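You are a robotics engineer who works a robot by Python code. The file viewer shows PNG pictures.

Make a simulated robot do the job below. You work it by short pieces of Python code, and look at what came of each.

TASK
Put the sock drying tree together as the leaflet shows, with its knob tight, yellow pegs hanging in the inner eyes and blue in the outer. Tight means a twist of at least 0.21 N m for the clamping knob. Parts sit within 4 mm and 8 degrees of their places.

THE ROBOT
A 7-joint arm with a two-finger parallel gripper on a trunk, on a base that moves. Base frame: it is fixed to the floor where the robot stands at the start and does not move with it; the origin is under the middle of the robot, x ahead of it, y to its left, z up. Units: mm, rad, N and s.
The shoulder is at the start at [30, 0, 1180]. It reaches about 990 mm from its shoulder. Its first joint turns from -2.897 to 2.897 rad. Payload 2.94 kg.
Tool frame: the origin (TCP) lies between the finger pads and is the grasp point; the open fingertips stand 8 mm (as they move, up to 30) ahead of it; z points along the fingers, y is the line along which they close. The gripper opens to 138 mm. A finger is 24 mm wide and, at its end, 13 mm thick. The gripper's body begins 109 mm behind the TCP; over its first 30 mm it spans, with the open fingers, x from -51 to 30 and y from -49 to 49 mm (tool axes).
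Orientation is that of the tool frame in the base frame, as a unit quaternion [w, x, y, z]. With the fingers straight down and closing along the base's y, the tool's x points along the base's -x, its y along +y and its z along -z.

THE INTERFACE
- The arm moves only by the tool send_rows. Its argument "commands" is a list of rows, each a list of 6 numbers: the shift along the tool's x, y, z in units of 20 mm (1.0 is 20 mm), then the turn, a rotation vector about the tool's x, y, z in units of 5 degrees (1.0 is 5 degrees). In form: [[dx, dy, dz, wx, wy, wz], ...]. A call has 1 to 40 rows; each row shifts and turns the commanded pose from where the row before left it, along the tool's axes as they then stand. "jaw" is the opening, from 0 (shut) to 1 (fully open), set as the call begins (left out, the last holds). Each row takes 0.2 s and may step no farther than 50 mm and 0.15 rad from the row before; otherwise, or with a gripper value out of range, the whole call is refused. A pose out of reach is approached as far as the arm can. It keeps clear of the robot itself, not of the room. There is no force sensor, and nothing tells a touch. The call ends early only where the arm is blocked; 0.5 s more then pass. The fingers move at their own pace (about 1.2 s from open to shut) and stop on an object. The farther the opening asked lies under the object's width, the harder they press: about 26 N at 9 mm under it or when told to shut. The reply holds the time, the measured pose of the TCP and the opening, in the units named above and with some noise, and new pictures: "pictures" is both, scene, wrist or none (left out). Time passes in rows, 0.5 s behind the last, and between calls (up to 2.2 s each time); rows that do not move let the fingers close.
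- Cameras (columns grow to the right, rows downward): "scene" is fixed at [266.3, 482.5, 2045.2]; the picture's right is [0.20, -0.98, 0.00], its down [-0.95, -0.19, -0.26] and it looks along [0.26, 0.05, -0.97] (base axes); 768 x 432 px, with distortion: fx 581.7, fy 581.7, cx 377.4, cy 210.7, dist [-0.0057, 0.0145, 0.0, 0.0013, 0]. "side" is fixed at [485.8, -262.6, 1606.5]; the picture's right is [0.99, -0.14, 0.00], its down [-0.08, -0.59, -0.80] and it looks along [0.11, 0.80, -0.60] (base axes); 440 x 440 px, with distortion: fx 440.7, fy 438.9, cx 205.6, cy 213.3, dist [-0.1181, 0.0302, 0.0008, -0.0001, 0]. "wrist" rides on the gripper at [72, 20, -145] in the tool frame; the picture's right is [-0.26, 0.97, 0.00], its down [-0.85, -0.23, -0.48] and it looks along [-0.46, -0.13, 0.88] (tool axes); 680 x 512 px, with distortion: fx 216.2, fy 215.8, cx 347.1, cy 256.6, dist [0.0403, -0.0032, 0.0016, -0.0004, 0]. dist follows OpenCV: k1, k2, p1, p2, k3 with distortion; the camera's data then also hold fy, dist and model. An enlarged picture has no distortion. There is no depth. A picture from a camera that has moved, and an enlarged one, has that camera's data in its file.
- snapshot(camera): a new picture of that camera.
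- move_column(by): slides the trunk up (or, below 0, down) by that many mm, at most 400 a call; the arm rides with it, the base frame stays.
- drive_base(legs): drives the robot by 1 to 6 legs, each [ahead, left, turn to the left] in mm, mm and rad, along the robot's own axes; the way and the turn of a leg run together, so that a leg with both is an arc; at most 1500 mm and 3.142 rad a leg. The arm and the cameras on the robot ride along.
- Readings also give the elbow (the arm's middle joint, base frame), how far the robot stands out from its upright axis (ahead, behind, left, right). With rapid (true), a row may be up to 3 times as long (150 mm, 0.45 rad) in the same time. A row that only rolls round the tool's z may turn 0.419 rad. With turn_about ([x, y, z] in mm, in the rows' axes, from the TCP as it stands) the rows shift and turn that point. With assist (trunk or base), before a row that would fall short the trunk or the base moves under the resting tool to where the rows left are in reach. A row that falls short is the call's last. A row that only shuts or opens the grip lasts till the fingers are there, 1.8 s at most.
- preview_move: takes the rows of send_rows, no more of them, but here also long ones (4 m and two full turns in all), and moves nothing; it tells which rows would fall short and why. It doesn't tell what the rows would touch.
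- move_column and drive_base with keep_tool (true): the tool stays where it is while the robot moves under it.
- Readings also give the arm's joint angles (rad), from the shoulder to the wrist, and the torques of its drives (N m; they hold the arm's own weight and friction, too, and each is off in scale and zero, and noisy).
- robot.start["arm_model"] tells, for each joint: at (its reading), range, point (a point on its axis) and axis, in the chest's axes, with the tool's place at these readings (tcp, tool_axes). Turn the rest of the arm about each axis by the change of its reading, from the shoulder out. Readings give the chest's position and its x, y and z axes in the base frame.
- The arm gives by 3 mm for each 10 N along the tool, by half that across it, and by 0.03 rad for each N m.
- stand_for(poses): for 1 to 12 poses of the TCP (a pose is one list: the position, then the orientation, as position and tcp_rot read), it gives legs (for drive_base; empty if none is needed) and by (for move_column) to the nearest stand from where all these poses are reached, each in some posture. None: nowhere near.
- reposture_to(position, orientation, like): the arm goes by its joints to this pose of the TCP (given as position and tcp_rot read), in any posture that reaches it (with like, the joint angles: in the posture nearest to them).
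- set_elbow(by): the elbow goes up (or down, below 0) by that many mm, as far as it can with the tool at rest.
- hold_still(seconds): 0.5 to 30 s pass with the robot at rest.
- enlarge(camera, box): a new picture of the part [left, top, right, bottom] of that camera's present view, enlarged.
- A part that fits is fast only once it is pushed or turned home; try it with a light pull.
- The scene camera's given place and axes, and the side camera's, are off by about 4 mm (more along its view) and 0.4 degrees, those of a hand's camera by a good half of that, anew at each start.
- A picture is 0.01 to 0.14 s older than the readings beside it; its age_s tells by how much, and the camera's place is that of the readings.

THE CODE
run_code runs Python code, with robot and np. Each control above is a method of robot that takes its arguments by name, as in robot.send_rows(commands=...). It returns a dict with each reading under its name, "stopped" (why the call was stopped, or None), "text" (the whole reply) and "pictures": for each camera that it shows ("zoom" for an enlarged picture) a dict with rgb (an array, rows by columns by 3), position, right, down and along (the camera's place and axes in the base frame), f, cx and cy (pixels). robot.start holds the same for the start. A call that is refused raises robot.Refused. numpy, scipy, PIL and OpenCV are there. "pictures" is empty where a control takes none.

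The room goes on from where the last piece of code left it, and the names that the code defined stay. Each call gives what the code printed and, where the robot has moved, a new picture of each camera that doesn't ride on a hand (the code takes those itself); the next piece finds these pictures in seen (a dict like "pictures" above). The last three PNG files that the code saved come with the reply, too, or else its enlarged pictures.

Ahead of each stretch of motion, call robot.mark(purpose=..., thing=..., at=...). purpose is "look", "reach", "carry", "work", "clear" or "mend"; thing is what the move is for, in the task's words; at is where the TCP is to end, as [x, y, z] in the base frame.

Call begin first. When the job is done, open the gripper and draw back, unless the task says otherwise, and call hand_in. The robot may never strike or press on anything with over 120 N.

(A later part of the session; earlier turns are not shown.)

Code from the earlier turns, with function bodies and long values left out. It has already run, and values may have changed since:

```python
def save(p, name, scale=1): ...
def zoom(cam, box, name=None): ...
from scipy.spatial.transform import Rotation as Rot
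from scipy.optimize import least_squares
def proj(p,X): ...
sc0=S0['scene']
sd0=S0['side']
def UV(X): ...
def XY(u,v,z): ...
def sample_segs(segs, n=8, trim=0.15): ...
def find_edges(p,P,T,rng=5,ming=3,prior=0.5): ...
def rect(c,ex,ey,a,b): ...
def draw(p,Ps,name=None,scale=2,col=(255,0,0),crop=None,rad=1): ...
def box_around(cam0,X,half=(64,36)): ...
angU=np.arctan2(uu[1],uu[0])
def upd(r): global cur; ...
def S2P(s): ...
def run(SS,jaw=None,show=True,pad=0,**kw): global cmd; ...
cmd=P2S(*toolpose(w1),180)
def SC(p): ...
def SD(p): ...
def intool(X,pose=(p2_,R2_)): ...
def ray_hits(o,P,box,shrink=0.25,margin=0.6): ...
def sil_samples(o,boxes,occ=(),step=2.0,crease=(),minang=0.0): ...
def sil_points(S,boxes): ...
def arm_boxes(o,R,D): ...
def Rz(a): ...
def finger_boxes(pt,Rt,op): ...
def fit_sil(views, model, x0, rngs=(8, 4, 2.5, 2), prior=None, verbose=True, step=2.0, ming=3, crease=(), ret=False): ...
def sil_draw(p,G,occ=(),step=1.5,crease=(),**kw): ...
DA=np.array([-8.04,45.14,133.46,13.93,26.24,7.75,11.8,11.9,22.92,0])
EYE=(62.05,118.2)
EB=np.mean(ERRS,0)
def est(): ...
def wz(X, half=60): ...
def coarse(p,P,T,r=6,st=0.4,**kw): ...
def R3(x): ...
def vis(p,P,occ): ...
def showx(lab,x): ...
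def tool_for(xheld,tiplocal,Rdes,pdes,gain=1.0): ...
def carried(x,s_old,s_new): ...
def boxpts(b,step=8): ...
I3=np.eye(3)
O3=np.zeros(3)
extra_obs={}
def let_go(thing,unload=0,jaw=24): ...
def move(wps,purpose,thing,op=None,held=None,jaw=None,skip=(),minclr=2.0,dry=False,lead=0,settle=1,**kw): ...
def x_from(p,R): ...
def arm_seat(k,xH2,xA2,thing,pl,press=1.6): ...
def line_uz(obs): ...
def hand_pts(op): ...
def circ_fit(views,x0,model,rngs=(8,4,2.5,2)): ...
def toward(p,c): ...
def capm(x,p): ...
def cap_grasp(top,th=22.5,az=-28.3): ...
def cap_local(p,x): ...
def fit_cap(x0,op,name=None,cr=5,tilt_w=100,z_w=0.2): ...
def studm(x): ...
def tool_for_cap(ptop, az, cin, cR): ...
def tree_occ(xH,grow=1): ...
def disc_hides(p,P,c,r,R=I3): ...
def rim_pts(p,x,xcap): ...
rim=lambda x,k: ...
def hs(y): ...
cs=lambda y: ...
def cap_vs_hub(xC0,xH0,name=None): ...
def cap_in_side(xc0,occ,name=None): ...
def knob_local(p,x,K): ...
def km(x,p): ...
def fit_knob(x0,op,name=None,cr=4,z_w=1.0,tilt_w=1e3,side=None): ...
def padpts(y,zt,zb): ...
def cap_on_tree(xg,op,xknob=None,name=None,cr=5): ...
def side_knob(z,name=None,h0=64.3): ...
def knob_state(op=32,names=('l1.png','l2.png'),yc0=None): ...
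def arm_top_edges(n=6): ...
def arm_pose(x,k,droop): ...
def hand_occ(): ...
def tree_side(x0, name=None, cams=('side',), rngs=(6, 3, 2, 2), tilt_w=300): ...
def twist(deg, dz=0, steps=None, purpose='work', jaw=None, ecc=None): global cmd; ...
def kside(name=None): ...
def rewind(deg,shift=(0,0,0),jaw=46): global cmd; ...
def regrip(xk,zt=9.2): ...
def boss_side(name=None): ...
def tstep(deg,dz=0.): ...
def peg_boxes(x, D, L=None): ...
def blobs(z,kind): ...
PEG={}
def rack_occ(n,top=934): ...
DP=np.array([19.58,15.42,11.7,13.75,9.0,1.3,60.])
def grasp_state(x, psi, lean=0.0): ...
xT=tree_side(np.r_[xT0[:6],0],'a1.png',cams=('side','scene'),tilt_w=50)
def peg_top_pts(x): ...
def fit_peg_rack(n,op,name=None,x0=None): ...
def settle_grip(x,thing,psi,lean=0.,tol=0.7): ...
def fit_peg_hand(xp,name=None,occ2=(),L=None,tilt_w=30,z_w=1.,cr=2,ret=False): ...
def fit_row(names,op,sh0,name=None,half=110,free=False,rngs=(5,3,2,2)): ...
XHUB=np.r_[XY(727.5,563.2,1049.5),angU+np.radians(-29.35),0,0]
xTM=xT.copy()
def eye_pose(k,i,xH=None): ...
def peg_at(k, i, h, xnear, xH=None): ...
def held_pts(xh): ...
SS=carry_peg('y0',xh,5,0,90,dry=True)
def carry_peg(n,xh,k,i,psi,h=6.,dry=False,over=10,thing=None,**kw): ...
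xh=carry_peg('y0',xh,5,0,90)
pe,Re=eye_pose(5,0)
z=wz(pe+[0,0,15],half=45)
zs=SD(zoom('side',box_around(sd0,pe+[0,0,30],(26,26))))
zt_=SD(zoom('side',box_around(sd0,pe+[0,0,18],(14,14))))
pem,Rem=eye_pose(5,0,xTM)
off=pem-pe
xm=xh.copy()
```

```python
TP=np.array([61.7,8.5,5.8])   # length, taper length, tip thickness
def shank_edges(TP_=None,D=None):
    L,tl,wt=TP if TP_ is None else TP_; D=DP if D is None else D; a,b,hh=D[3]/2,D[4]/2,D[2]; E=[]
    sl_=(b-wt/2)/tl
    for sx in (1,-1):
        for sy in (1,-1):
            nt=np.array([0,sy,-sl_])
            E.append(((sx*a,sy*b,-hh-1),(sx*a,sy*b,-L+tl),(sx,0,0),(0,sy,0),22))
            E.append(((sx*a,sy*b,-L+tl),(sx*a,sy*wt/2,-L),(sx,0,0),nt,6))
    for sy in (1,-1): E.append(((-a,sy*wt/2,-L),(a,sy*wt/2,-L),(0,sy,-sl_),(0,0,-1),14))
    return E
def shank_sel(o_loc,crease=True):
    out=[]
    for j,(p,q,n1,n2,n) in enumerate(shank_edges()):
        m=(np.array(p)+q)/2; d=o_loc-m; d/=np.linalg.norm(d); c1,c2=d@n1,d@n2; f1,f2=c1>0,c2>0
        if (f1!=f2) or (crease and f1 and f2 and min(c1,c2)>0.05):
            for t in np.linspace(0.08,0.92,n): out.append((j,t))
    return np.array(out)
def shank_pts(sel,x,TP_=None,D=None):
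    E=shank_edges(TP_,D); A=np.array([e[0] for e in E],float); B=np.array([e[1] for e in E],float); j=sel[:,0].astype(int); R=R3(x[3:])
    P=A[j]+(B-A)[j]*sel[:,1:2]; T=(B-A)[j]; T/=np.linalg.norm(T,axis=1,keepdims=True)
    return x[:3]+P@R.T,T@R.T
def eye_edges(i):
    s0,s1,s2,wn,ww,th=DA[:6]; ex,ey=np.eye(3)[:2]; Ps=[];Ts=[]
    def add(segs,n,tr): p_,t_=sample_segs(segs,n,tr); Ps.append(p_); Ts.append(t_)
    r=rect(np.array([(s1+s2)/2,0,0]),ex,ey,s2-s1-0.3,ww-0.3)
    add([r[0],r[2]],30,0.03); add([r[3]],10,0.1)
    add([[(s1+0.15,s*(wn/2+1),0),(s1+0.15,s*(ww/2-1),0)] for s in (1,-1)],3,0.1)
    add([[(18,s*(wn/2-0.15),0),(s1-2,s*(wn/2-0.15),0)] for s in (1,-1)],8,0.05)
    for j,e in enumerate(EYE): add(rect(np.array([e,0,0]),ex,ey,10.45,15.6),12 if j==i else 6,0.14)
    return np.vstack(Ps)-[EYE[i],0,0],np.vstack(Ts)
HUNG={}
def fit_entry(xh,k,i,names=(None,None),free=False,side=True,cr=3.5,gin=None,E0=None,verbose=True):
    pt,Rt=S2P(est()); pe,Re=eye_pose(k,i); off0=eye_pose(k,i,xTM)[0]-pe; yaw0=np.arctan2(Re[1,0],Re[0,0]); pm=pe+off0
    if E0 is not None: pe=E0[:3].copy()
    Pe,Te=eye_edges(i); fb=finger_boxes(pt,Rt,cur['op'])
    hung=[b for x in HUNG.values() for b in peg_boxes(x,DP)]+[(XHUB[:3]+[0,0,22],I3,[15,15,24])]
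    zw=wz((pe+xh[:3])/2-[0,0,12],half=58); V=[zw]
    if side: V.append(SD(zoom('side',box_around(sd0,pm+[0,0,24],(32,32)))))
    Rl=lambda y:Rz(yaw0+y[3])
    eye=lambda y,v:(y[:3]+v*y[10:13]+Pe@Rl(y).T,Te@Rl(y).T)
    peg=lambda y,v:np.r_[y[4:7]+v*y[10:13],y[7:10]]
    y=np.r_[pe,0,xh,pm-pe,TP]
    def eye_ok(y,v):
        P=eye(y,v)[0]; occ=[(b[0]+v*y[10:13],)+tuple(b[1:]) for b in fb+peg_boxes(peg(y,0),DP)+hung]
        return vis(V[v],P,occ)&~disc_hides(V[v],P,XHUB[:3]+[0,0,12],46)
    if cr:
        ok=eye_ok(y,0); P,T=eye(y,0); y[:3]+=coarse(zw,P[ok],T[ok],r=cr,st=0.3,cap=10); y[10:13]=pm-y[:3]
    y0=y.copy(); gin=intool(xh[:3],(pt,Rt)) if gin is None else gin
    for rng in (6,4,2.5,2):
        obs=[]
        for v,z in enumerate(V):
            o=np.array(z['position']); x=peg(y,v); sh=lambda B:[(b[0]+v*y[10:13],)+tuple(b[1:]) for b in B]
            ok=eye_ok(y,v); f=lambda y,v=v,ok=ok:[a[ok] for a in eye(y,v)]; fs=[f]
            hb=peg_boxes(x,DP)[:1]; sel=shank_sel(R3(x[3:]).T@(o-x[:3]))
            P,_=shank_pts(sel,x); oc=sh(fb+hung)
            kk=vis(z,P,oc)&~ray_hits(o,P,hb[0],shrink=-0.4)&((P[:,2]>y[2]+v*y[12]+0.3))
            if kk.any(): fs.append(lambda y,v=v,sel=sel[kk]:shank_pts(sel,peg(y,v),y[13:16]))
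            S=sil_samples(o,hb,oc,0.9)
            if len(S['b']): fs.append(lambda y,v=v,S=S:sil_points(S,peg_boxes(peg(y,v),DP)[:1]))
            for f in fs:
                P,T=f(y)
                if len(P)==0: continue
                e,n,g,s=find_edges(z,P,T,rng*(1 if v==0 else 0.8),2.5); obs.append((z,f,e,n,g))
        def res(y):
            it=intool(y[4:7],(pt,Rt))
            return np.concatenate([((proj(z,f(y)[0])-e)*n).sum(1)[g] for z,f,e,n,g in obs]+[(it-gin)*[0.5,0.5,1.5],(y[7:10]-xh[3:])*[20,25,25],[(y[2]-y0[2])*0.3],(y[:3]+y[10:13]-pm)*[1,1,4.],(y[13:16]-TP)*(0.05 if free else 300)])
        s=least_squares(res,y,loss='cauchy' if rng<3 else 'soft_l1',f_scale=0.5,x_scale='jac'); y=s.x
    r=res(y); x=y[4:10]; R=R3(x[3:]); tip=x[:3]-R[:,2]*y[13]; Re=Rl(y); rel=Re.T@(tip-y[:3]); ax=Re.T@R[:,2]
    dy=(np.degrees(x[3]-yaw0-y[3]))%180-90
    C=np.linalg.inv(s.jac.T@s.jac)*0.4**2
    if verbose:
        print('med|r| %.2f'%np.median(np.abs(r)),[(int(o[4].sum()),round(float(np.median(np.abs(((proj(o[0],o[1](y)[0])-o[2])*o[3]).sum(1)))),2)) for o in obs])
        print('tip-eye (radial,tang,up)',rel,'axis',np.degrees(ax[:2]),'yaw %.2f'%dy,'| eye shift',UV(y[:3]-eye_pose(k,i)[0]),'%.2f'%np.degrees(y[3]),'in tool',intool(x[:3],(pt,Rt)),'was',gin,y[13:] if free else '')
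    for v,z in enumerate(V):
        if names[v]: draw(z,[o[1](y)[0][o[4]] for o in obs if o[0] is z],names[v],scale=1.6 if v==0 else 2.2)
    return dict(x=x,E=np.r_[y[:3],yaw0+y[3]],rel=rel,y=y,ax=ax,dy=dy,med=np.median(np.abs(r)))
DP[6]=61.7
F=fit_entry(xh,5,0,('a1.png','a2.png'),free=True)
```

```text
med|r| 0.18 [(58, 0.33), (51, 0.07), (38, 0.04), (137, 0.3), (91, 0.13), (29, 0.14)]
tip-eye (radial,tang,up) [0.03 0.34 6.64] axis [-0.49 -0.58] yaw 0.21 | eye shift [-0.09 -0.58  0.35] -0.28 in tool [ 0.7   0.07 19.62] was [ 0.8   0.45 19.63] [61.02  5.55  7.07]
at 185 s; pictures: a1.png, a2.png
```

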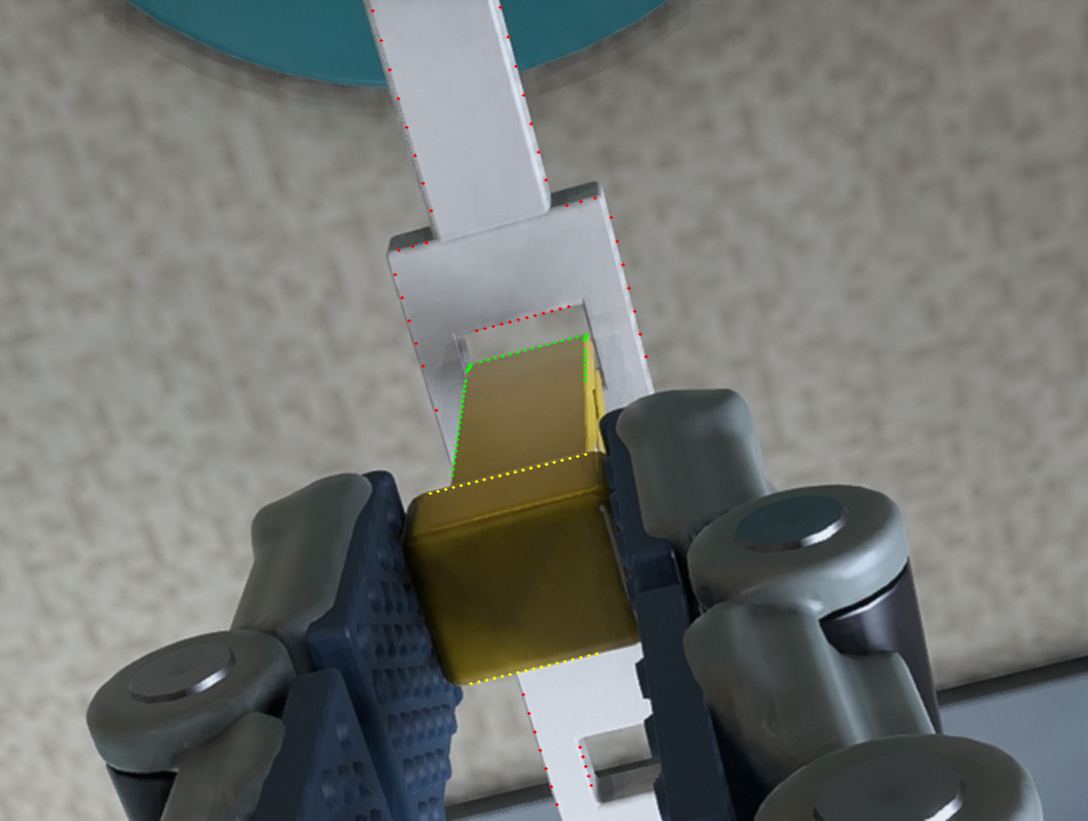

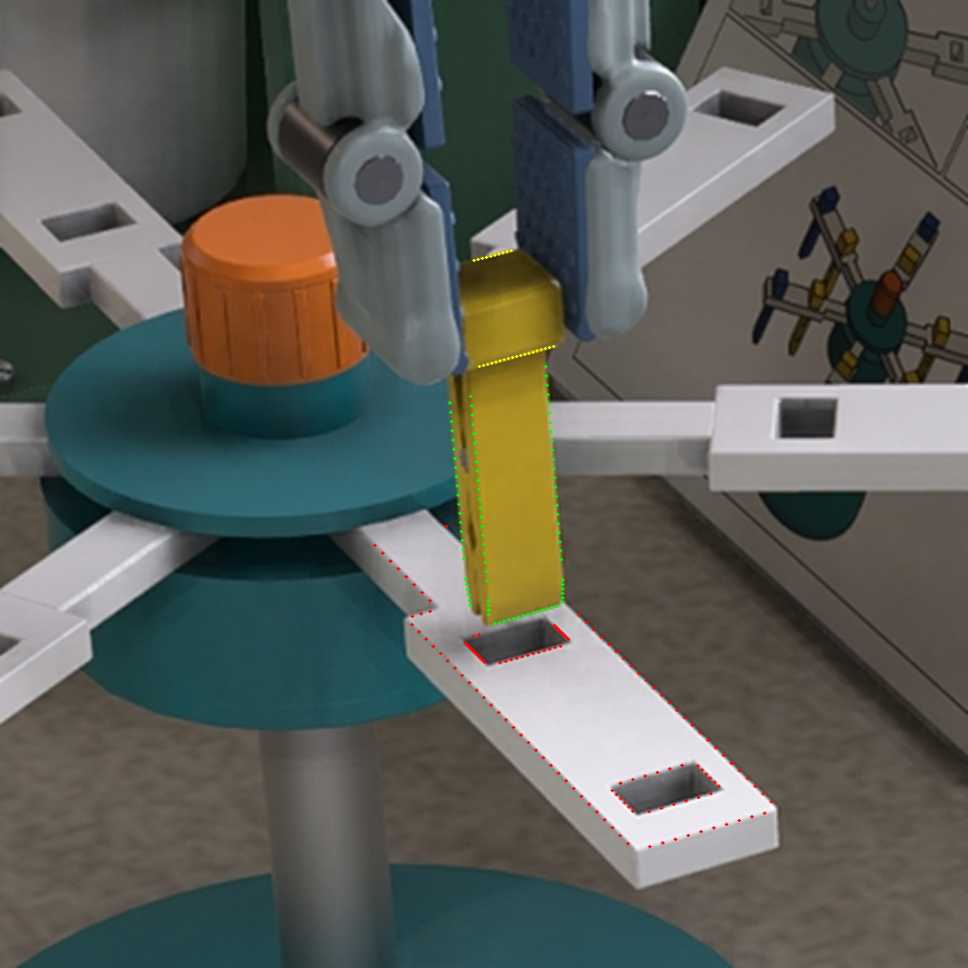

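```python
for tp in ([61.7,8.5,5.8],[61.3,7,6.5],[61.0,5.55,7.07]):
    TP[:]=tp; F=fit_entry(xh,5,0)
TP[:]=[61.3,7,6.5]
F=fit_entry(xh,5,0,free=True)
x=F['x'].copy(); x[:3]+=F['y'][10:13]
sel=shank_sel(R3(x[3:]).T@(np.array(zt_['position'])-x[:3]))
draw(zt_,[shank_pts(sel,x,F['y'][13:])[0]],'a1.png',scale=4,crop=(160,220,330,360),rad=2)
```

```text
med|r| 0.20 [(57, 0.33), (51, 0.12), (37, 0.06), (138, 0.3), (92, 0.13), (29, 0.18)]
tip-eye (radial,tang,up) [-0.42  0.47  6.  ] axis [-0.   -0.67] yaw 0.27 | eye shift [-0.12 -0.64  0.13] -0.28 in tool [ 0.57  0.09 19.8 ] was [ 0.8   0.45 19.63] 
med|r| 0.19 [(58, 0.33), (51, 0.09), (37, 0.07), (138, 0.31), (91, 0.12), (29, 0.15)]
tip-eye (radial,tang,up) [-0.17  0.39  6.38] axis [-0.26 -0.61] yaw 0.23 | eye shift [-0.1  -0.6   0.26] -0.28 in tool [ 0.64  0.08 19.69] was [ 0.8   0.45 19.63] 
med|r| 0.18 [(59, 0.32), (52, 0.06), (38, 0.06), (137, 0.29), (91, 0.14), (29, 0.15)]
tip-eye (radial,tang,up) [0.02 0.34 6.66] axis [-0.48 -0.59] yaw 0.21 | eye shift [-0.09 -0.58  0.38] -0.28 in tool [ 0.71  0.07 19.6 ] was [ 0.8   0.45 19.63] 
med|r| 0.18 [(57, 0.33), (51, 0.06), (38, 0.06), (137, 0.29), (91, 0.13), (29, 0.16)]
tip-eye (radial,tang,up) [-0.03  0.37  6.55] axis [-0.41 -0.62] yaw 0.21 | eye shift [-0.09 -0.58  0.33] -0.28 in tool [ 0.68  0.06 19.64] was [ 0.8   0.45 19.63] [61.13  5.53  6.87]
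at 185 s; pictures: a1.png
```

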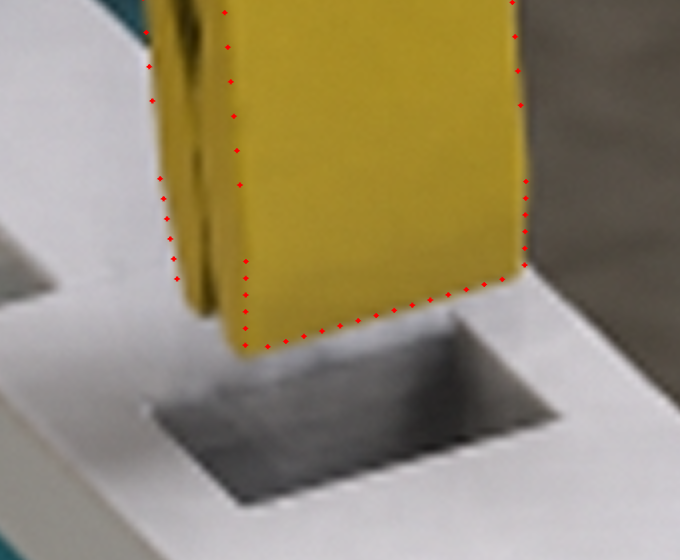

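```python
TP[:]=[61.6,7,6.0]; DP[6]=61.6
def peg_rows(F,hs,gains,lat=(0,0)):
    x=F['x']; E=F['E']; yaw=E[3]+np.pi/2; yaw+=np.pi*np.round((x[3]-yaw)/np.pi); Re=Rz(E[3])
    return np.array([tool_for(x,[0,0,-TP[0]],Rz(yaw),E[:3]+Re@[lat[0],lat[1],h],gain=g)-EB for h,g in zip(hs,gains)])
def enter(F,thing,depth=4.):
    h0=F['rel'][2]; lat=np.hypot(*F['rel'][:2])
    hs=[max(min(h0-2.5,3.5),2.2),0.3,-depth*0.6,-depth] if lat>0.6 else [max(min(h0-4,2.0),1.0),-depth*0.5,-depth]
    SS=peg_rows(F,hs,[0.8]*len(hs)); e=est()
    robot.mark(purpose='carry',thing=thing,at=[float(v) for v in S2P(SS[-1]+EB)[0]])
    run(SS); return carried(F['x'],e,est())
F=fit_entry(xh,5,0); gin=intool(F['x'][:3],S2P(est()))
xh=enter(F,'yellow peg')
F2=fit_entry(xh,5,0,('a1.png','a2.png'),cr=1.5,gin=gin,E0=F['E'])
```

```text
med|r| 0.20 [(58, 0.34), (52, 0.09), (37, 0.07), (138, 0.3), (93, 0.12), (29, 0.17)]
tip-eye (radial,tang,up) [-0.35  0.46  6.09] axis [-0.08 -0.67] yaw 0.21 | eye shift [-0.11 -0.63  0.18] -0.29 in tool [ 0.59  0.07 19.76] was [ 0.8   0.45 19.63] 
rows 3 t 185.9 at [ 729.05  470.29 1132.55   89.92   -0.48    0.14] err [-0.18 -0.09 -4.42 -0.45  0.06  0.04] open 19.8 
  q [-0.66  0.48 -0.54  1.63  0.27  1.11  1.62] tau [  0.77 -15.53  -2.36  -7.49  -0.04   0.14   0.02] chest z 1227.4
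med|r| 0.21 [(41, 0.49), (28, 0.18), (38, 0.1), (102, 0.32), (64, 0.13), (28, 0.11)]
tip-eye (radial,tang,up) [ 0.5  -0.28 -5.08] axis [ 0.01 -0.13] yaw -0.42 | eye shift [ 0.1  -0.04  1.39] -0.12 in tool [ 0.65  0.01 19.63] was [ 0.59  0.07 19.76]
at 186 s; pictures: scene, side, a1.png, a2.png
```

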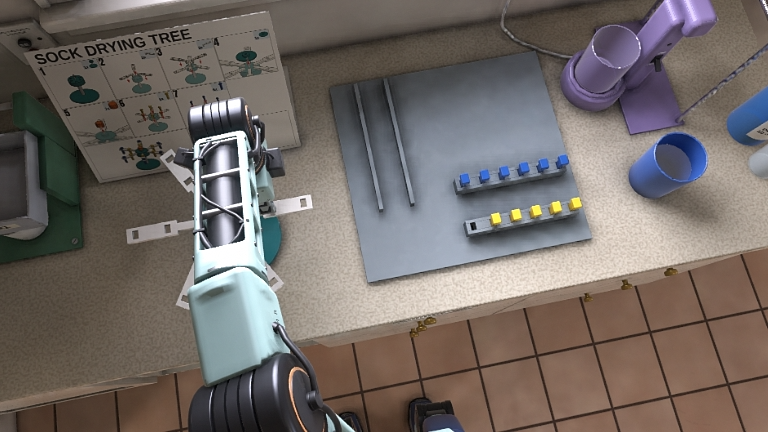

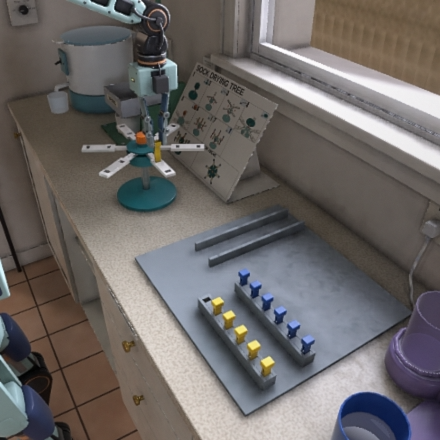

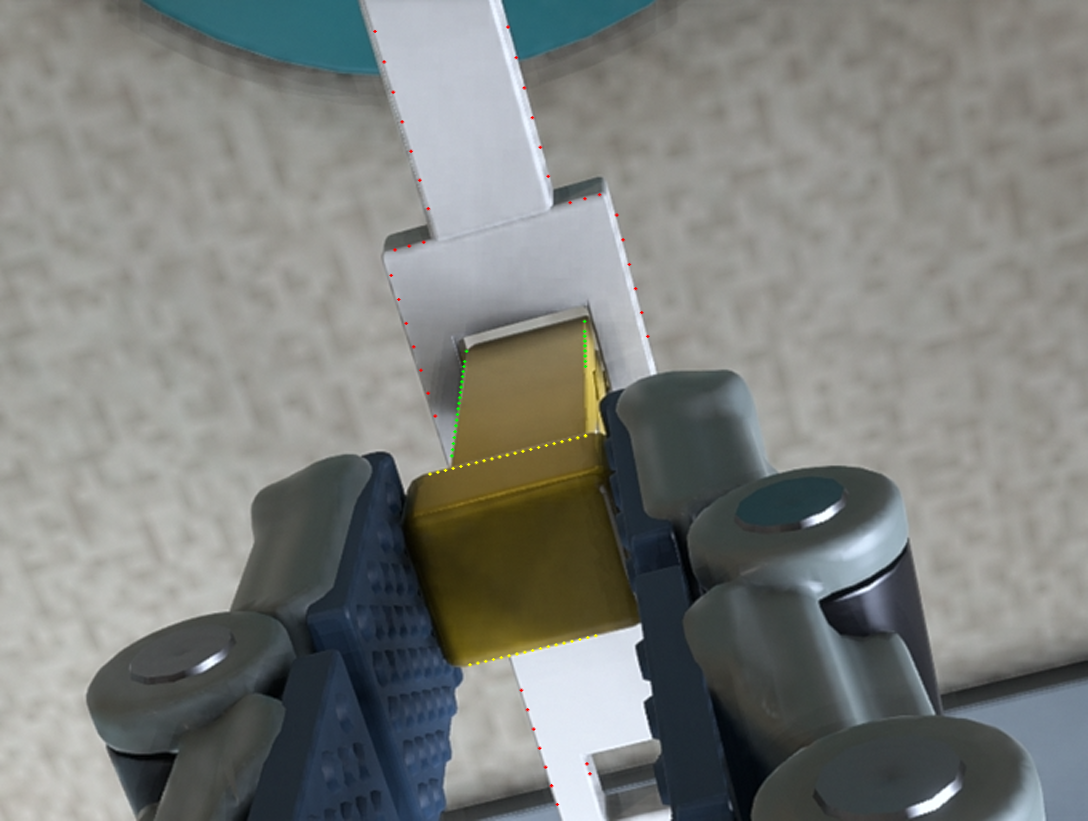

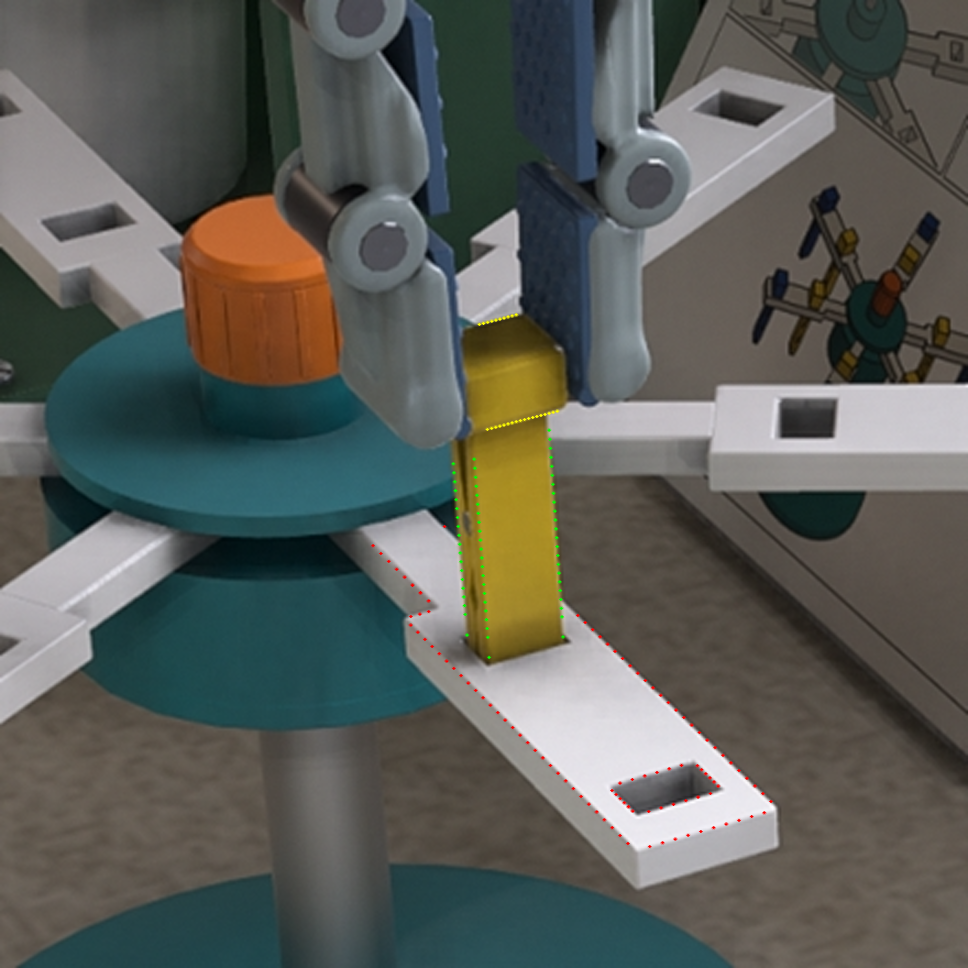

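```python
SEAT=-(TP[0]-DP[2])
def sink(F,thing,extra=0.):
    h0=F['rel'][2]; hs=h0+(SEAT-extra-h0)*np.array([0.16,0.48,0.78,0.94,1.0])
    SS=peg_rows(F,hs,[0.5]*5); e=est()
    robot.mark(purpose='carry',thing=thing,at=[float(v) for v in S2P(SS[-1]+EB)[0]])
    run(SS); return carried(F['x'],e,est())
xh=sink(F2,'yellow peg')
F3=fit_entry(xh,5,0,('a1.png','a2.png'),cr=1.5,gin=gin,E0=F2['E']); print(SEAT)
```

```text
rows 5 t 187.1 at [ 728.44  471.85 1089.16   89.9    -0.44    0.05] err [-1.16  0.96 -2.99 -0.68  0.16 -0.05] open 19.8 
  q [-0.65  0.53 -0.51  1.68  0.3   1.01  1.6 ] tau [ -0.51 -15.97  -1.76  -6.48   0.12   0.08   0.07] chest z 1227.4
med|r| 0.21 [(28, 0.39), (37, 0.11), (74, 0.2), (29, 0.42)]
tip-eye (radial,tang,up) [ -0.07   2.93 -48.65] axis [-0.6  -3.85] yaw 2.04 | eye shift [ 1.24 -0.04  1.41] -0.49 in tool [ 1.37  0.   18.51] was [ 0.59  0.07 19.76] 
-49.900000000000006
at 187 s; pictures: scene, side, a1.png, a2.png
```

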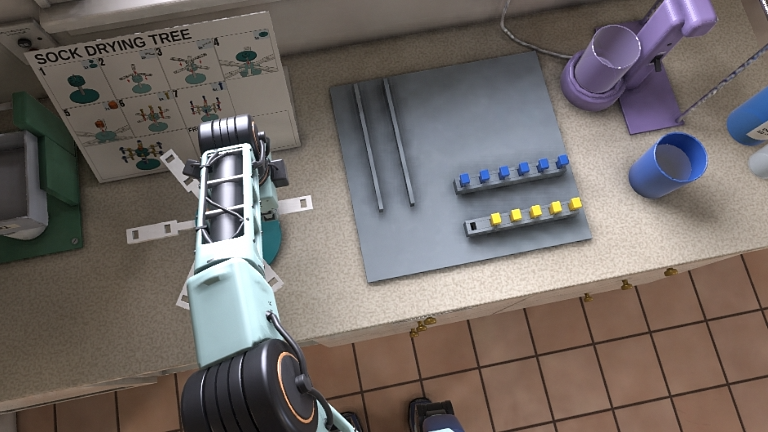

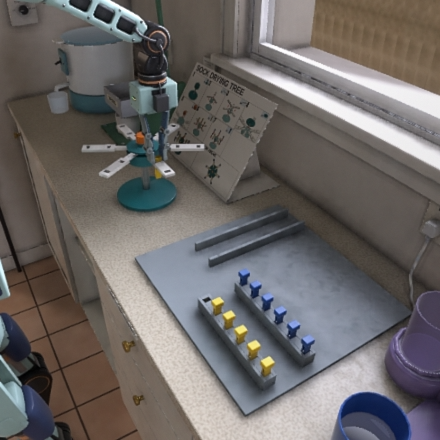

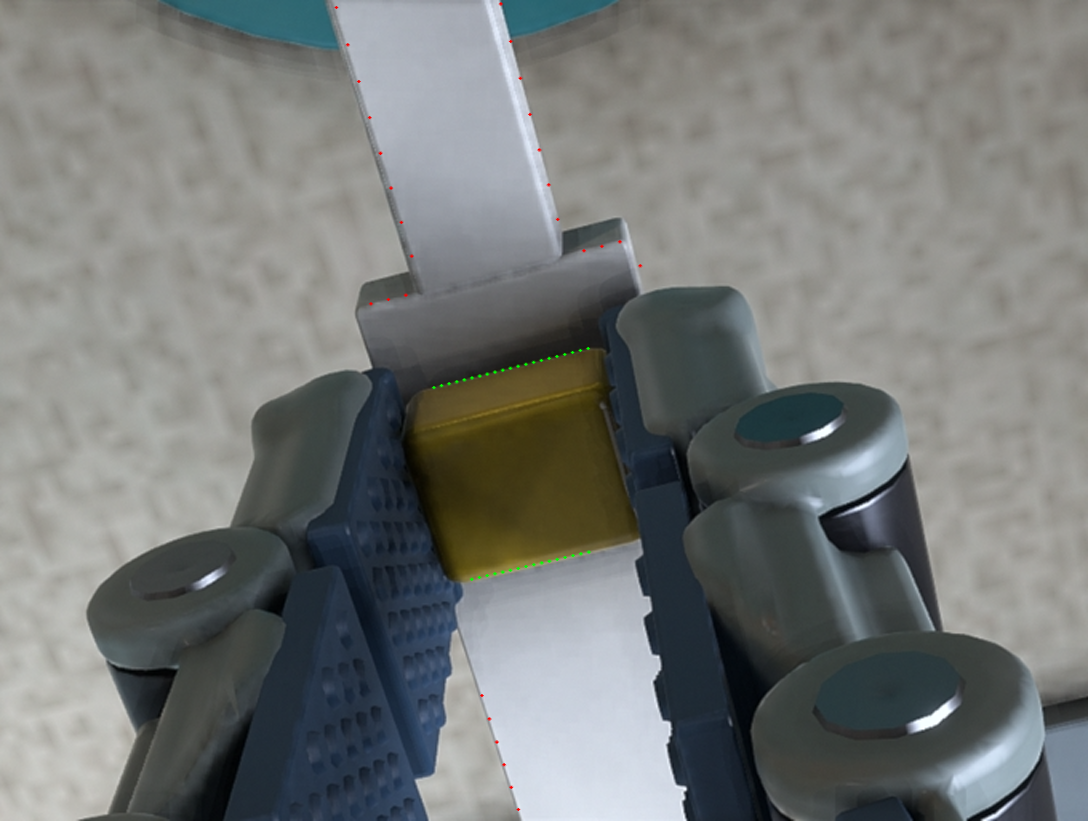

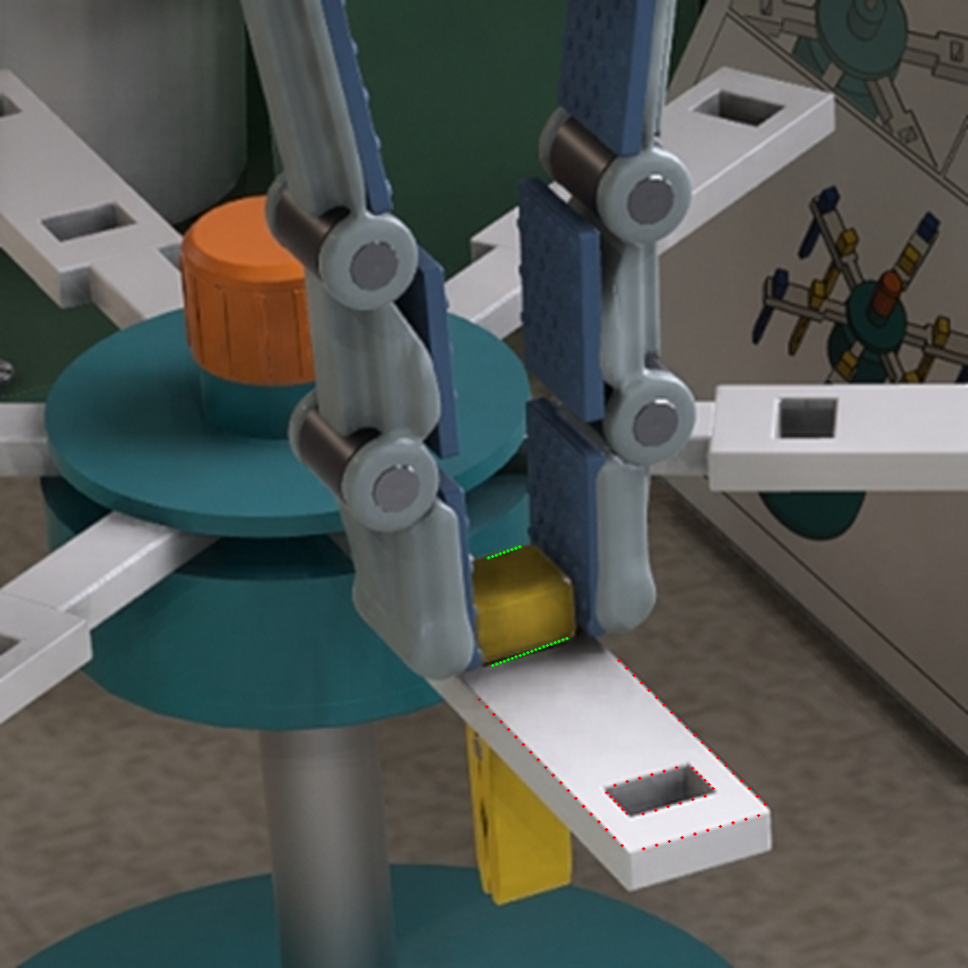

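```python
def tree_boxes(xH):
    B=[]
    for j in range(6):
        p,R=arm_pose(xH,j,0.); B+=arm_boxes(p,R,DA)[:2]
    return B+[(xH[:3]+[0,0,-10],I3,[38,38,22]),(xH[:3]+[0,0,-10],Rz(np.pi/4),[38,38,22]),(xH[:3]+[0,0,22],I3,[15,15,24]),(xH[:3]-[0,0,80],I3,[10,10,60])]
def hung_fit(k,i,name=None,occ=None,x0=None,cams=('side',),verbose=True):
    # peg against its arm, in the fixed cameras
    pm,Re=eye_pose(k,i,xTM); yaw0=np.arctan2(Re[1,0],Re[0,0]); Pe,Te=eye_edges(i)
    V=[]
    if 'side' in cams: V.append(SD(zoom('side',box_around(sd0,pm-[0,0,18],(30,30)))))
    if 'scene' in cams: V.append(SC(zoom('scene',box_around(sc0,pm-[0,0,10],(48,36)))))
    occ=hand_occ() if occ is None else occ
    oth=[b for kk,x in HUNG.items() if kk!=(k,i) for b in peg_boxes(x,DP)]
    TB=tree_boxes(xTM); Rl=lambda y:Rz(yaw0+y[2])
    E=lambda y:pm+Re@[y[0],y[1],0]+[0,0,y[9]]
    eye=lambda y:(E(y)+Pe@Rl(y).T,Te@Rl(y).T)
    def peg(y):
        R=Rl(y)@Rot.from_rotvec([y[6],y[7],0]).as_matrix()@Rz(np.pi/2+y[8]); return x_from(E(y)+Rl(y)@y[3:6]+R[:,2]*DP[2],R)
    y=np.zeros(10)
    for rng in (6,4,2.5,2):
        obs=[]
        for z in V:
            o=np.array(z['position']); x=peg(y); pb=peg_boxes(x,DP)
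            P=eye(y)[0]; ok=vis(z,P,list(occ)+oth+pb[:1]+TB[12:15])&~disc_hides(z,P,xTM[:3]+[0,0,12],46)&(np.linalg.norm(Pe[:,:2],axis=1)>10)
            fs=[lambda y,ok=ok:[a[ok] for a in eye(y)]]
            sel=shank_sel(R3(x[3:]).T@(o-x[:3])); P,_=shank_pts(sel,x); kk=vis(z,P,list(occ)+oth+TB+pb[:1])
            if kk.any(): fs.append(lambda y,sel=sel[kk]:shank_pts(sel,peg(y)))
            S=sil_samples(o,pb[:1],list(occ)+oth+TB[14:15],0.9)
            if len(S['b']): fs.append(lambda y,S=S:sil_points(S,peg_boxes(peg(y),DP)[:1]))
            for f in fs:
                P,T=f(y)
                if len(P): e,n,g,s=find_edges(z,P,T,rng,2.5); obs.append((z,f,e,n,g))
        res=lambda y:np.concatenate([((proj(z,f(y)[0])-e)*n).sum(1)[g] for z,f,e,n,g in obs]+[y[[0,1,9]]*[1,0.5,3],y[3:5]*1.5,y[6:9]*15])
        y=least_squares(res,y,loss='cauchy' if rng<3 else 'soft_l1',f_scale=0.5,x_scale='jac').x
    if name: draw(V[0],[o[1](y)[0][o[4]] for o in obs if o[0] is V[0]],name,scale=2.0)
    if verbose: print((k,i),'head off (rad,tang,gap)',y[3:6],'tilt,yaw',np.degrees(y[6:9]),'| arm',y[[0,1,9]],'%.2f'%np.degrees(y[2]),'med %.2f'%np.median(np.abs(res(y))),[int(o[4].sum()) for o in obs])
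    return y,peg(y)
y,xp=hung_fit(5,0,'a1.png',occ=finger_boxes(*S2P(est()),20))
```

```text
(5, 0) head off (rad,tang,gap) [-0.01 -1.31  2.03] tilt,yaw [ 0.1  -0.44  0.03] | arm [-0.1   0.17 -1.15] -0.75 med 0.18 [75, 56, 51]
at 187 s; pictures: a1.png
```

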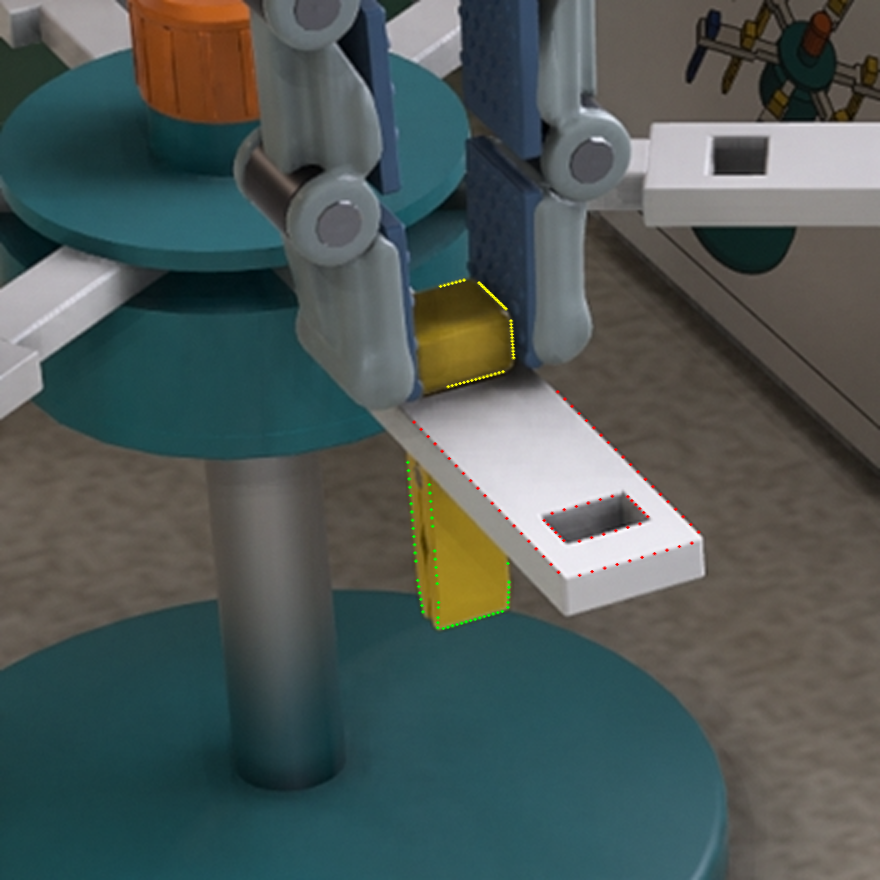

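```python
d=np.array([0.3,0,-1.8,0,0,0])
robot.mark(purpose='carry',thing='yellow peg',at=[float(v) for v in S2P(est()+d)[0]])
run([cmd+d])
y,xp=hung_fit(5,0,None,occ=finger_boxes(*S2P(est()),20))
let_go('yellow peg',jaw=36)
y,xp=hung_fit(5,0,'a1.png',occ=finger_boxes(*S2P(est()),36))
```

```text
rows 1 t 187.6 at [ 728.51  470.54 1089.15   89.96   -0.44    0.05] err [-1.39 -0.35 -1.2  -0.63  0.16 -0.04] open 19.8 
  q [-0.65  0.54 -0.51  1.68  0.3   1.01  1.59] tau [  0.54 -14.67  -1.83  -7.09   0.08  -0.15  -0.01] chest z 1227.4
(5, 0) head off (rad,tang,gap) [-0.03 -0.64  1.27] tilt,yaw [ 0.04 -0.44 -0.07] | arm [-0.08  0.15 -1.32] -0.73 med 0.22 [74, 53, 53]
(5, 0) head off (rad,tang,gap) [-0.08 -0.43  1.03] tilt,yaw [-0.11 -0.49  1.02] | arm [-0.22  0.09 -1.17] -0.48 med 0.22 [80, 58, 77]
at 188 s; pictures: scene, side, a1.png
```

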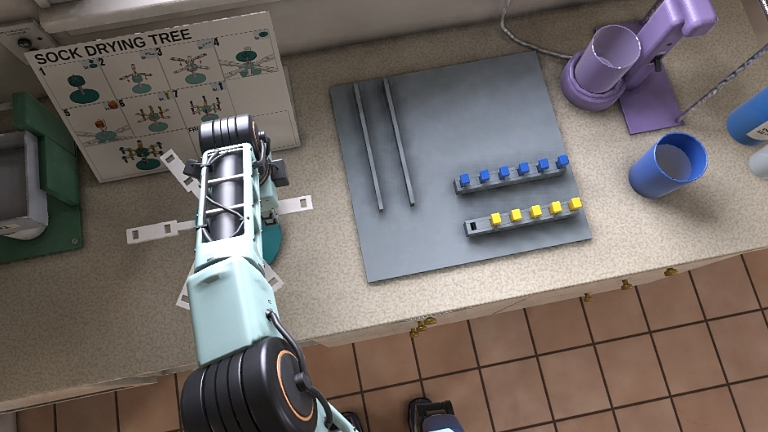

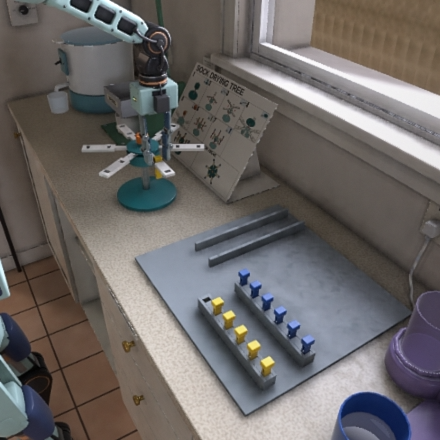

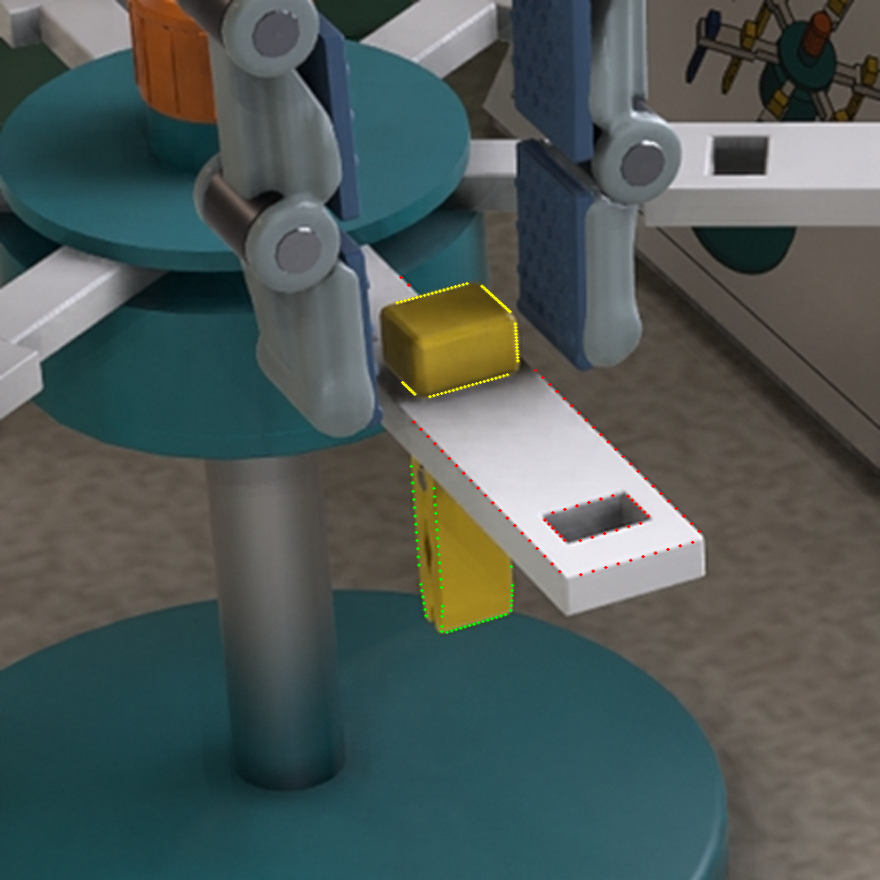

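```python
def note_hung(k,i):
    x=peg_at(k,i,SEAT,0.); HUNG[(k,i)]=x; extra_obs['hang%d%d'%(k,i)]=peg_boxes(x,DP)[0][:3]
note_hung(5,0)
ROFF={90:XY(3.7,0.3,1.3),270:XY(2,0,1.3)}
def to_peg(n,psi,lean=0.,dry=False,op=36):
    x=PEG[n].copy(); x[:3]+=ROFF[psi]; g=grasp_state(x,psi,lean); e=est()
    d=g[:2]-e[:2]; hub=UV(XHUB[:3])[:2]; t=np.linspace(0,1,200); r=np.linalg.norm(e[:2]+t[:,None]*d-hub,axis=1)
    f=t[np.nonzero(r<195)[0].max()]; up=34 if r.min()>62 else 56
    w1=e+[0,0,up,0,0,0]; w2=e+(g-e)*f; w2[2]=w1[2]; w3=g+[0,0,42,0,0,0]
    thing='yellow peg' if n[0]=='y' else 'blue peg'
    out=move([w1,w2,w3,g],'reach',thing,op=op,blend=[(up-18,45),60,(60,22)],vend=8,dry=dry)
    return x
def fit_peg_rack(n,op,x0,name=None):
    x0=x0.copy(); pt,Rt=S2P(est()); z=wz(x0[:3]-[0,0,12],half=45); occ=finger_boxes(pt,Rt,op)+[rack_occ(n,937)]
    bx=peg_boxes(x0,DP); P,T=sil_points(sil_samples(np.array(z['position']),bx,occ,1.0),bx)
    x0[:3]+=coarse(z,P,T,r=5,st=0.35,cap=8)
    x=fit_sil([(z,occ)],lambda x:[peg_boxes(x,DP)],x0,rngs=(6,4,2.5,2),step=0.7,prior=lambda x:np.r_[(x[2]-x0[2])*0.5,(x[3]-x0[3])*30,x[4:]*300])
    if name: sil_draw(z,[peg_boxes(x,DP)],occ,name=name,scale=1.3,step=0.7)
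    showx(n,x); print('in tool',intool(x[:3],(pt,Rt)),'off',UV(x[:3]-PEG[n][:3])); return x
x=to_peg('y1',90)
x=fit_peg_rack('y1',36,x,'a1.png')
y=fit_row(['y2','y3','b1','b2'],36,x[:3]-PEG['y1'][:3],None,half=130)
y_,xp=hung_fit(5,0,'a2.png',occ=[],cams=('scene',))
```

```text
rows 14 clear [('peg_y1', (4.5, 12)), ('placed5_1', (6.8, 0)), ('hang50', (8.0, 0)), ('placed5_0', (12.5, 0))]
rows 15 t 191.8 at [654.73  63.07 989.33  90.03  -0.06  -0.2 ] err [-6.6  -0.25 -3.24 -0.46 -0.06 -0.24] open 35.9 
  q [ 0.19  0.7  -0.53  1.78  0.46  0.79  0.62] tau [ -0.04 -17.81  -3.16  -4.97  -0.05  -0.06   0.08] chest z 1227.1
n 121 med|r| 0.18 frac<0.6: 0.86
y1 uvz [662.76  63.03 971.32] yaw 1.14 tilt about u,v [-2.96  0.95]
in tool [ 0.19  2.26 19.08] off [5.96 0.52 2.42]
n 407 med|r| 0.24 frac<0.6: 0.93
shift [6.03 0.69 2.72] yaw 0.41 []
(5, 0) head off (rad,tang,gap) [-0.28 -0.6   2.7 ] tilt,yaw [-0.11 -0.    0.68] | arm [ 0.37 -0.59 -0.01] -0.53 med 0.24 [109, 20, 100]
at 192 s; pictures: scene, side, a1.png, a2.png
```

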